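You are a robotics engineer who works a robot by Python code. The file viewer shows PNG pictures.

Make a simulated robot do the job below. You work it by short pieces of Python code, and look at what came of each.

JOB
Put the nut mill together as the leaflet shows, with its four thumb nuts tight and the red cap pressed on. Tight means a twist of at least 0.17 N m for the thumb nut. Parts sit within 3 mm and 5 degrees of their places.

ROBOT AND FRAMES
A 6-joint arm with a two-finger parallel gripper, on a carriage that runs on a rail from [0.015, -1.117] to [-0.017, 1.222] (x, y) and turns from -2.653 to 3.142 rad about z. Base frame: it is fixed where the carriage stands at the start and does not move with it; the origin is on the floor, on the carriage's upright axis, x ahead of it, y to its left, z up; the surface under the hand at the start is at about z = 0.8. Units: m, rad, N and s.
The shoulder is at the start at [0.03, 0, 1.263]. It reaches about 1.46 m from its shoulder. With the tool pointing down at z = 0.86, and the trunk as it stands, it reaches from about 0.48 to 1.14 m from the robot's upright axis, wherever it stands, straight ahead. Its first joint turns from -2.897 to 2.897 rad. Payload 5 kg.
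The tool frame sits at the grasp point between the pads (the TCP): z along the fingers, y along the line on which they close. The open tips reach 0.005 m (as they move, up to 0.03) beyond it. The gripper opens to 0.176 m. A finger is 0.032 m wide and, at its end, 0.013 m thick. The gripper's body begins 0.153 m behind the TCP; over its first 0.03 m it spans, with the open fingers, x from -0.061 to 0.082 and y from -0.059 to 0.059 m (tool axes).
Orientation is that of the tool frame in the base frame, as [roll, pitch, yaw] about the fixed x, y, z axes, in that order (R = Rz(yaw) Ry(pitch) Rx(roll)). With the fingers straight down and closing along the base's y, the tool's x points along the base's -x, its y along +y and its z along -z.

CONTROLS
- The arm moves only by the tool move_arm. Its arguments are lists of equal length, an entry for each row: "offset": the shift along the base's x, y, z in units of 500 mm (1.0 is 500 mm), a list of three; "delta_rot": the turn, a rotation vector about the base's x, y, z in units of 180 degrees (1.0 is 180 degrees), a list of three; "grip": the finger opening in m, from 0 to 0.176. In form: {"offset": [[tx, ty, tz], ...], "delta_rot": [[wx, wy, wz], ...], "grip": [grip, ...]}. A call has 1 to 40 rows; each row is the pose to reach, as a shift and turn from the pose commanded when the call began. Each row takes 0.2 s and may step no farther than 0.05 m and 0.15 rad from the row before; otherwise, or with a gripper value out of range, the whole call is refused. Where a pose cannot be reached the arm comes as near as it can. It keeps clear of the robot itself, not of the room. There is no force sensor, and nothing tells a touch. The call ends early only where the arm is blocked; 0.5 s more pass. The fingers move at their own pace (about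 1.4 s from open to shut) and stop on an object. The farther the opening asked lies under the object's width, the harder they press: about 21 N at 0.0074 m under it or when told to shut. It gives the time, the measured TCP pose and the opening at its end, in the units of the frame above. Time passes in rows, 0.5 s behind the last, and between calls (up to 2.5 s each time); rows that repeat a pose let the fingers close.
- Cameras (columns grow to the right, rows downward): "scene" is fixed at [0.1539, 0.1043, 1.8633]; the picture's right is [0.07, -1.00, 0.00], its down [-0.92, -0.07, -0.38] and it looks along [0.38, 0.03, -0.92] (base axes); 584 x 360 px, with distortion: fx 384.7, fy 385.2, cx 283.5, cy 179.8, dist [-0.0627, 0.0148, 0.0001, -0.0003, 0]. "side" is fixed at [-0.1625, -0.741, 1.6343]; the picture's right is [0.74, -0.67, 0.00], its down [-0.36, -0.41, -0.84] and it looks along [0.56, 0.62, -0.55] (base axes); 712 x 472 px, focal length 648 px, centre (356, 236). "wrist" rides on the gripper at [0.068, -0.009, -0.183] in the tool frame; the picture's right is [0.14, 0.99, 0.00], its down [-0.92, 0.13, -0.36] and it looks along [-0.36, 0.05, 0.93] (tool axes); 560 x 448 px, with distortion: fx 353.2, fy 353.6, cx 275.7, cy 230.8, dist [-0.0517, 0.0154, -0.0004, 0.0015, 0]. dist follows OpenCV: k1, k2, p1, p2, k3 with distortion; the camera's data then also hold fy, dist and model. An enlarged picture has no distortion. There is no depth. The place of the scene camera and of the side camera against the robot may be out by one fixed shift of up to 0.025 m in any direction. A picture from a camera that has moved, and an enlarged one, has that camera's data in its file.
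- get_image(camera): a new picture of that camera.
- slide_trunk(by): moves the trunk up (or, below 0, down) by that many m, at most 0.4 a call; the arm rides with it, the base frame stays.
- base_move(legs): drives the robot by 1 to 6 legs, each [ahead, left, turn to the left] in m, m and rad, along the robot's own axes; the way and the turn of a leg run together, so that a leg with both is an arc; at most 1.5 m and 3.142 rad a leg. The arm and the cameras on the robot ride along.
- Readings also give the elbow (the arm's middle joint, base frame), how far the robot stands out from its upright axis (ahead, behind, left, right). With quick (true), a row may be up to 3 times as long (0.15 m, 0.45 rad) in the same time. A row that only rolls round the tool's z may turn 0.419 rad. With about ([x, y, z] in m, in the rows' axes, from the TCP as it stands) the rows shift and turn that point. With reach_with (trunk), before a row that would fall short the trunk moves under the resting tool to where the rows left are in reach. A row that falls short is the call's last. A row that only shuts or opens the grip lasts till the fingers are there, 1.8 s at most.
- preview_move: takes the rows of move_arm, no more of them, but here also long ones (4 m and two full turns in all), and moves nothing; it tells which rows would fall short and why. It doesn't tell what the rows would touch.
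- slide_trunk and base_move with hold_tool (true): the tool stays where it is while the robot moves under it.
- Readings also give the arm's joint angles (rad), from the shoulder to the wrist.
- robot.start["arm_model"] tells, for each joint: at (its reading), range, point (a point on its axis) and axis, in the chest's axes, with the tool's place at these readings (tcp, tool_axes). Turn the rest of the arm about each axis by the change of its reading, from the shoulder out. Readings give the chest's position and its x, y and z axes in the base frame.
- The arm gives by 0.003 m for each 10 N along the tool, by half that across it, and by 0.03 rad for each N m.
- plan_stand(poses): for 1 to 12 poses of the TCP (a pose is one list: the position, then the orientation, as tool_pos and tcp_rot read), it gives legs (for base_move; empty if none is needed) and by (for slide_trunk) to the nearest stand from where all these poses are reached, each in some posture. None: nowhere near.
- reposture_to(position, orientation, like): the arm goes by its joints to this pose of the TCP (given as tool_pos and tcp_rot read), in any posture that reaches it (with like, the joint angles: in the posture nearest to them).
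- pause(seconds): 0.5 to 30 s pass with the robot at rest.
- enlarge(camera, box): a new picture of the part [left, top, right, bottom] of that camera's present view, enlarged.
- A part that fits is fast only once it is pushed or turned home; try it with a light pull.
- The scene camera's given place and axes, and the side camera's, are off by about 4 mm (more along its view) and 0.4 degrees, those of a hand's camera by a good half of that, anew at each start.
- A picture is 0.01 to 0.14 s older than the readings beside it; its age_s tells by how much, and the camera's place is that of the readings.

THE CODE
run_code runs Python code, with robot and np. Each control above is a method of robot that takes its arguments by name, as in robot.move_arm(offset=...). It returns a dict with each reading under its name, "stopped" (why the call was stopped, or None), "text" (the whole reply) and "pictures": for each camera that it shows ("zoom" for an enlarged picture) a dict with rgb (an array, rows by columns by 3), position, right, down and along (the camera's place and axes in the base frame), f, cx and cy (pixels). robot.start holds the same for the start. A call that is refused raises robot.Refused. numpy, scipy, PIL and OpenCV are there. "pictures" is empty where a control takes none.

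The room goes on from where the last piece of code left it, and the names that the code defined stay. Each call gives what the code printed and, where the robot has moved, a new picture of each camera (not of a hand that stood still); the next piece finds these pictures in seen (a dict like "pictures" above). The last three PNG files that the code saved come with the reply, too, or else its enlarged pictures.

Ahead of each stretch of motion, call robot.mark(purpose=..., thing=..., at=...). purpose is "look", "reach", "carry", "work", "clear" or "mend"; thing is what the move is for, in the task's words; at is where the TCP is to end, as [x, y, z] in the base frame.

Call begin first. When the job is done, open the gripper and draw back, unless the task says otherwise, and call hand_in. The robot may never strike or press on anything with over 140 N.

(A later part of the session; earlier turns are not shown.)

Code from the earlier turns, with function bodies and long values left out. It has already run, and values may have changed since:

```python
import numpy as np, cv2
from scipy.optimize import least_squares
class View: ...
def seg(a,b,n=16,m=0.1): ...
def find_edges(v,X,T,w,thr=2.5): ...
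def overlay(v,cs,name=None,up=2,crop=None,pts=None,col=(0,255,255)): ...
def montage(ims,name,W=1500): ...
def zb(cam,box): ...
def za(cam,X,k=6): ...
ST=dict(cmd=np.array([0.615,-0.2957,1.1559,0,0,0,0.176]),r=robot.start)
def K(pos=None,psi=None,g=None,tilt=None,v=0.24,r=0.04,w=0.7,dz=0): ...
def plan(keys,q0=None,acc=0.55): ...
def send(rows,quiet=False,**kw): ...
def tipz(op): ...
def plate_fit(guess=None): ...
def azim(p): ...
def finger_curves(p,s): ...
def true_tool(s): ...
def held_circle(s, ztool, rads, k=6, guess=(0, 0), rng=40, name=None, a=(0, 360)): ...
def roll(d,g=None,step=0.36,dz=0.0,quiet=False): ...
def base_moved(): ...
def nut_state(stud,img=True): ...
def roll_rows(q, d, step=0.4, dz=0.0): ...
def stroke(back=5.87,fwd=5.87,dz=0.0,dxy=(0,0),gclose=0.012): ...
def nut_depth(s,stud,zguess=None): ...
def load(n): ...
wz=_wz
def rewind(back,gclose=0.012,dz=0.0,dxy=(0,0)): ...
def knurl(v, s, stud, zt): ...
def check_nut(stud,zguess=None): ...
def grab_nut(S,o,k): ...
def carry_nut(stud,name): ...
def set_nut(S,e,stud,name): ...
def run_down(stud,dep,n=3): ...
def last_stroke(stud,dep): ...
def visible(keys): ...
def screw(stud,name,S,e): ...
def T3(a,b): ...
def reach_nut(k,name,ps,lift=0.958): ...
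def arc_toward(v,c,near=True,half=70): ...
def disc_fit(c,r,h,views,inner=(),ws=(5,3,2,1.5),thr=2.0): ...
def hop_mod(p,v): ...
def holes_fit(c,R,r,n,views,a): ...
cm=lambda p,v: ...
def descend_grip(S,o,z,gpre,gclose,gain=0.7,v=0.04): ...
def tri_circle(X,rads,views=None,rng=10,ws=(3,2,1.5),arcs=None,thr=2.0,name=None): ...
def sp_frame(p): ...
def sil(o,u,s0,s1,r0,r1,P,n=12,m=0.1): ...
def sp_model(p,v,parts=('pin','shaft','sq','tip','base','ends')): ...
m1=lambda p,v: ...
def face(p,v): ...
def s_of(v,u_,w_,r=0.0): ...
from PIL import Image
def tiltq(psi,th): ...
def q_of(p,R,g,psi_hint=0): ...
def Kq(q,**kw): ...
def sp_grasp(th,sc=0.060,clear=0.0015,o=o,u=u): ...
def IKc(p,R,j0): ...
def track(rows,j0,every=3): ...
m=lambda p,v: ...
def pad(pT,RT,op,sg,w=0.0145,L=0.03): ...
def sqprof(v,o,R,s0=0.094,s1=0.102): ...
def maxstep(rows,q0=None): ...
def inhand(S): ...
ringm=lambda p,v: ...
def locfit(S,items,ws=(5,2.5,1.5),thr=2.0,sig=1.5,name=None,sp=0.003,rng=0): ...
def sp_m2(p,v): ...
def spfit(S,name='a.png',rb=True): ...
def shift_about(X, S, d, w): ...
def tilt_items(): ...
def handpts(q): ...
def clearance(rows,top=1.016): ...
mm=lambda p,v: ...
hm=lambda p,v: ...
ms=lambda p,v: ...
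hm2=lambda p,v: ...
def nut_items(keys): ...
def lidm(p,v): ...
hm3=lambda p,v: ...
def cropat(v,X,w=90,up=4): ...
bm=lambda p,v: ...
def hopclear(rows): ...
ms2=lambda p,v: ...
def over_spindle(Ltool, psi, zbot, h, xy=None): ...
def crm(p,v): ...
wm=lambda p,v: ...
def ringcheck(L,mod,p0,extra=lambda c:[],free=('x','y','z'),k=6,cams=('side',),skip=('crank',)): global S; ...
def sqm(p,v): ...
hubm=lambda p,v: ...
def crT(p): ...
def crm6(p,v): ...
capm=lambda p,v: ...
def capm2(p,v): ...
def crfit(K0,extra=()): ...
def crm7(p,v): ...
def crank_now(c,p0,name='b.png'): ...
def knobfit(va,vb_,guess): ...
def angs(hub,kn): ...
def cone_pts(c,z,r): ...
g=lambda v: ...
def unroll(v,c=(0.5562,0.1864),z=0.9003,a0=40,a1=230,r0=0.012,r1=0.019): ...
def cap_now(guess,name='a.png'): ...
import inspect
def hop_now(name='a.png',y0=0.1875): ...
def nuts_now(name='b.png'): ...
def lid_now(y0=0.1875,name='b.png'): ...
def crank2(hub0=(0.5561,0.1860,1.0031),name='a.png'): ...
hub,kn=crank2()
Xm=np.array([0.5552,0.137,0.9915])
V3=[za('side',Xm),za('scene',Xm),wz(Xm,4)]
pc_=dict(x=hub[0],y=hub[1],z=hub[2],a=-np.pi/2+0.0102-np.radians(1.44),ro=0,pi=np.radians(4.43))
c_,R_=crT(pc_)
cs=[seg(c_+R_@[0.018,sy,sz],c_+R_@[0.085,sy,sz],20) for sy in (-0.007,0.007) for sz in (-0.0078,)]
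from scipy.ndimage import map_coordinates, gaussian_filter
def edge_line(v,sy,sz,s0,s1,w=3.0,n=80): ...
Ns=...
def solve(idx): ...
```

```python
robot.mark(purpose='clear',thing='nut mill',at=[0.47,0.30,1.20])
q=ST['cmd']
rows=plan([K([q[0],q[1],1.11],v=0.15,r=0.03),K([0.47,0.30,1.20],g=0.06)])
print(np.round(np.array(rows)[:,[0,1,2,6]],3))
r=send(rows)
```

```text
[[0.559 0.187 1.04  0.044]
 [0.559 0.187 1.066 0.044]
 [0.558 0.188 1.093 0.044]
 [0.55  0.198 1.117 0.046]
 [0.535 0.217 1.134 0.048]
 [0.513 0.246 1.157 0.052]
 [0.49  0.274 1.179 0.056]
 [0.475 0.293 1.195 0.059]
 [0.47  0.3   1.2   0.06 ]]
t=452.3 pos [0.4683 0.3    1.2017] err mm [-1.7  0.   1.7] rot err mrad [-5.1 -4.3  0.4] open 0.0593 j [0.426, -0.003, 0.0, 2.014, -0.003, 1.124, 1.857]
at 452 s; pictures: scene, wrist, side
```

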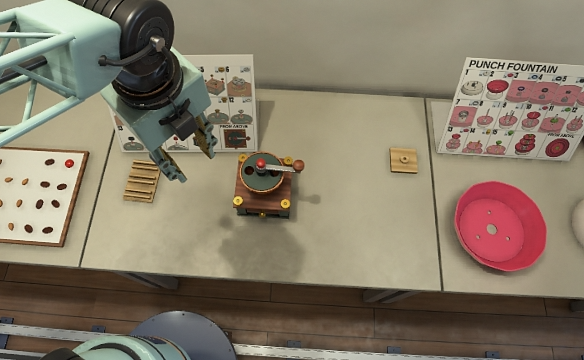

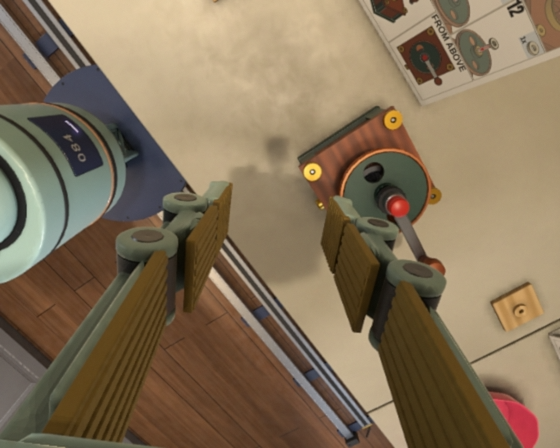

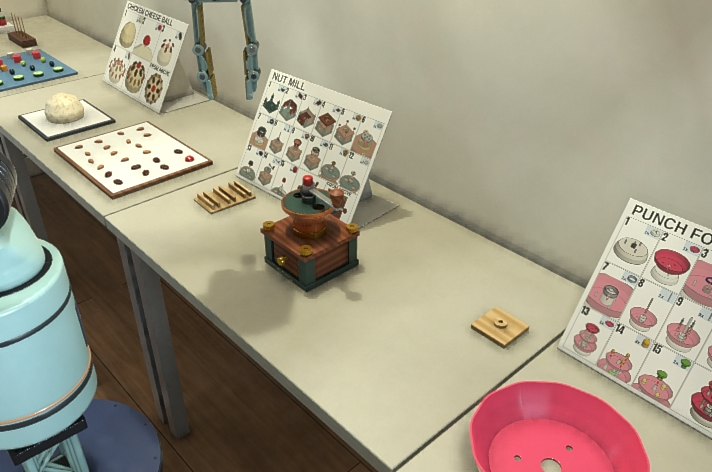

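```python
hub,kn=crank2(name='c.png')
L,H=lid_now(0.1874,name='c.png')
N=nuts_now('c.png')
va=za('side',[0.556,0.17,0.92],4); vb=za('scene',[0.556,0.17,0.92],5); vl=zb('side',[235,65,400,230]); 
from PIL import Image
def im(v,w): 
    a=Image.fromarray(np.uint8(v.img)); return a.resize((w,int(a.height*w/a.width)),Image.LANCZOS)
A=im(va,950);B_=im(vb,950); M=Image.new('RGB',(1900,max(A.height,B_.height))); M.paste(A,(0,0)); M.paste(B_,(950,0)); M.save('a.png')
im(vl,1100).save('b.png')
```

```text
knob [0.5546 0.0948 1.0219] 66
hub [0.5561 0.1863 1.0032]
yaw,pitch (array([-1.55,  4.47]), np.float64(93.44)) with hub0 (array([-1.53,  4.37]), np.float64(93.17))
lid [0.5566 0.1875 0.9615] off [0.05 1.9 ] 210 | hopper [0.5562 0.187  0.9626] off [-0.27  1.44] 249
nutBL [0.6184 0.2488 0.9044] [-0.02  0.    0.  ]
nutBR [0.6195 0.1237 0.9045] [-0.08 -0.03  0.  ]
nutFL [0.4935 0.2476 0.9044] [0.04 0.06 0.  ]
nutFR [0.4947 0.1225 0.9045] [0.11 0.06 0.  ]
at 452 s; pictures: c.png, a.png, b.png
```

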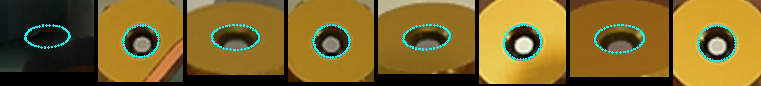

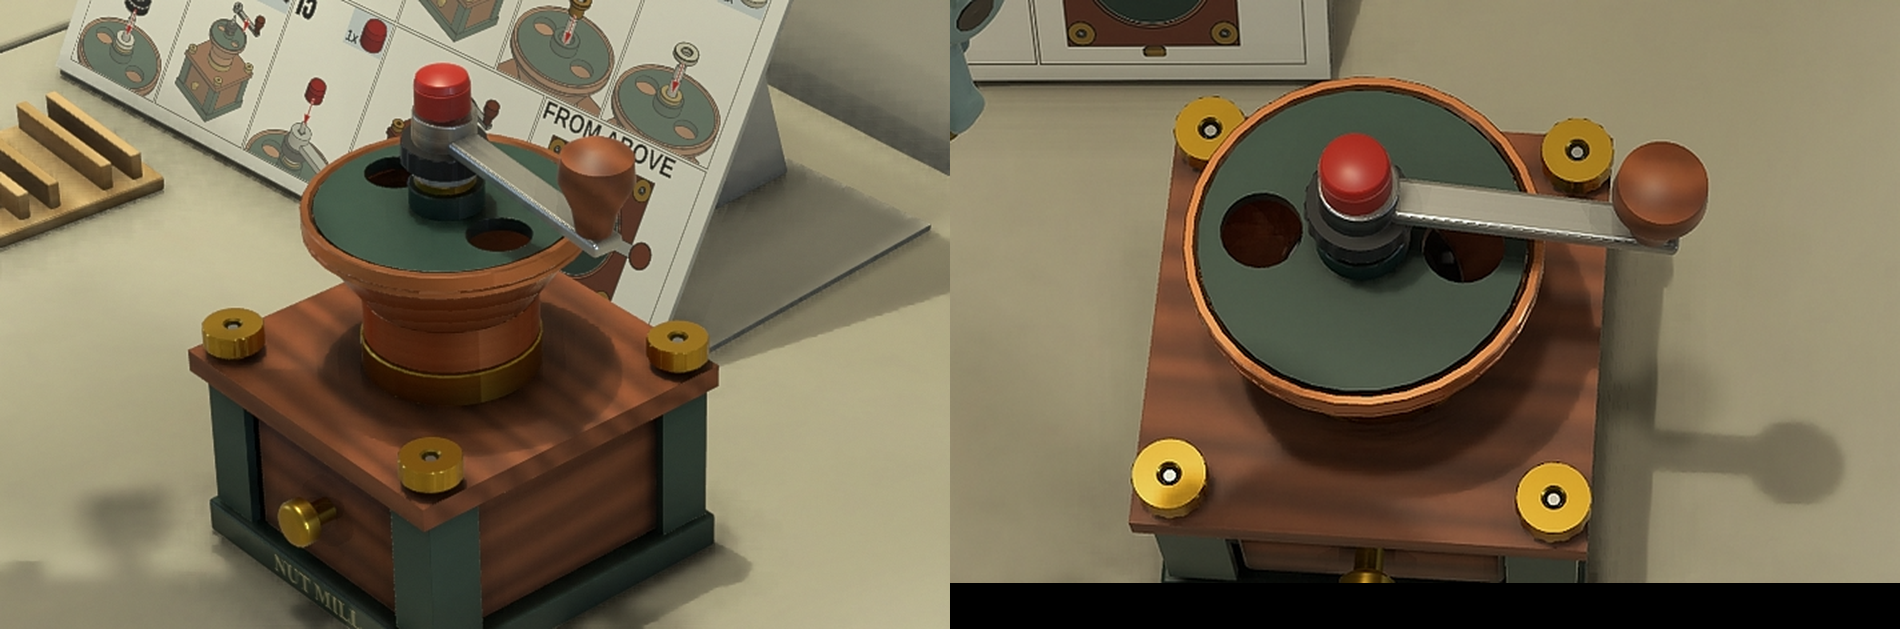

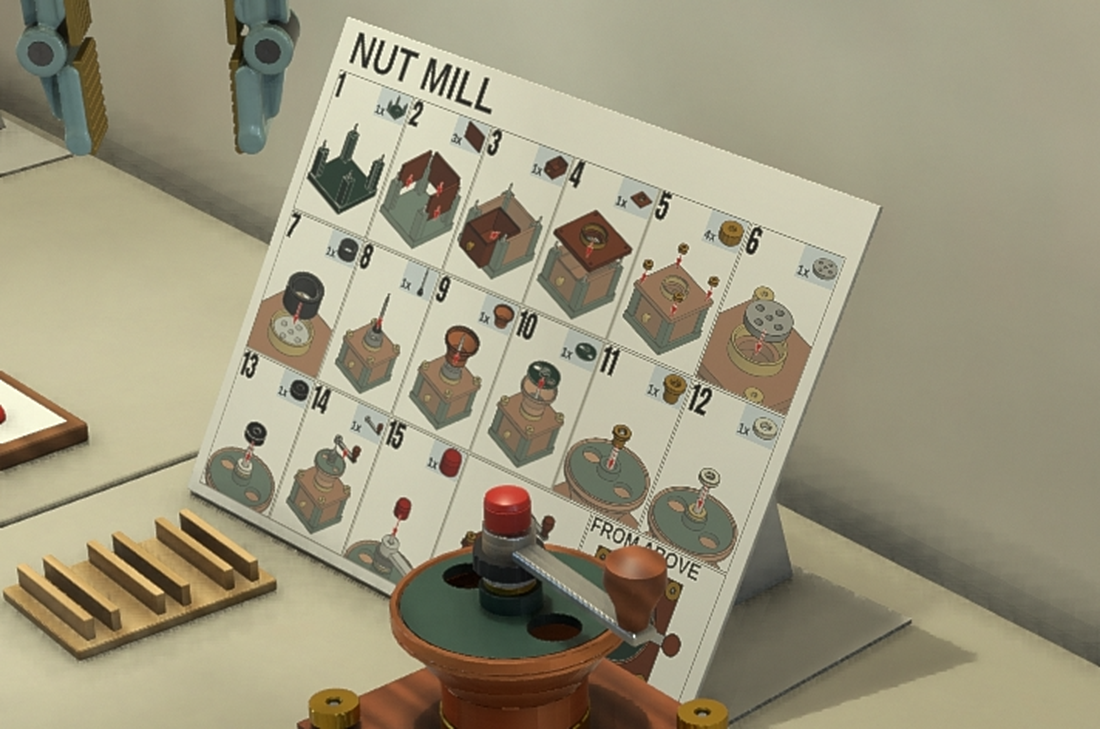

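Request:
hand_in()

```text
Handed in.
```

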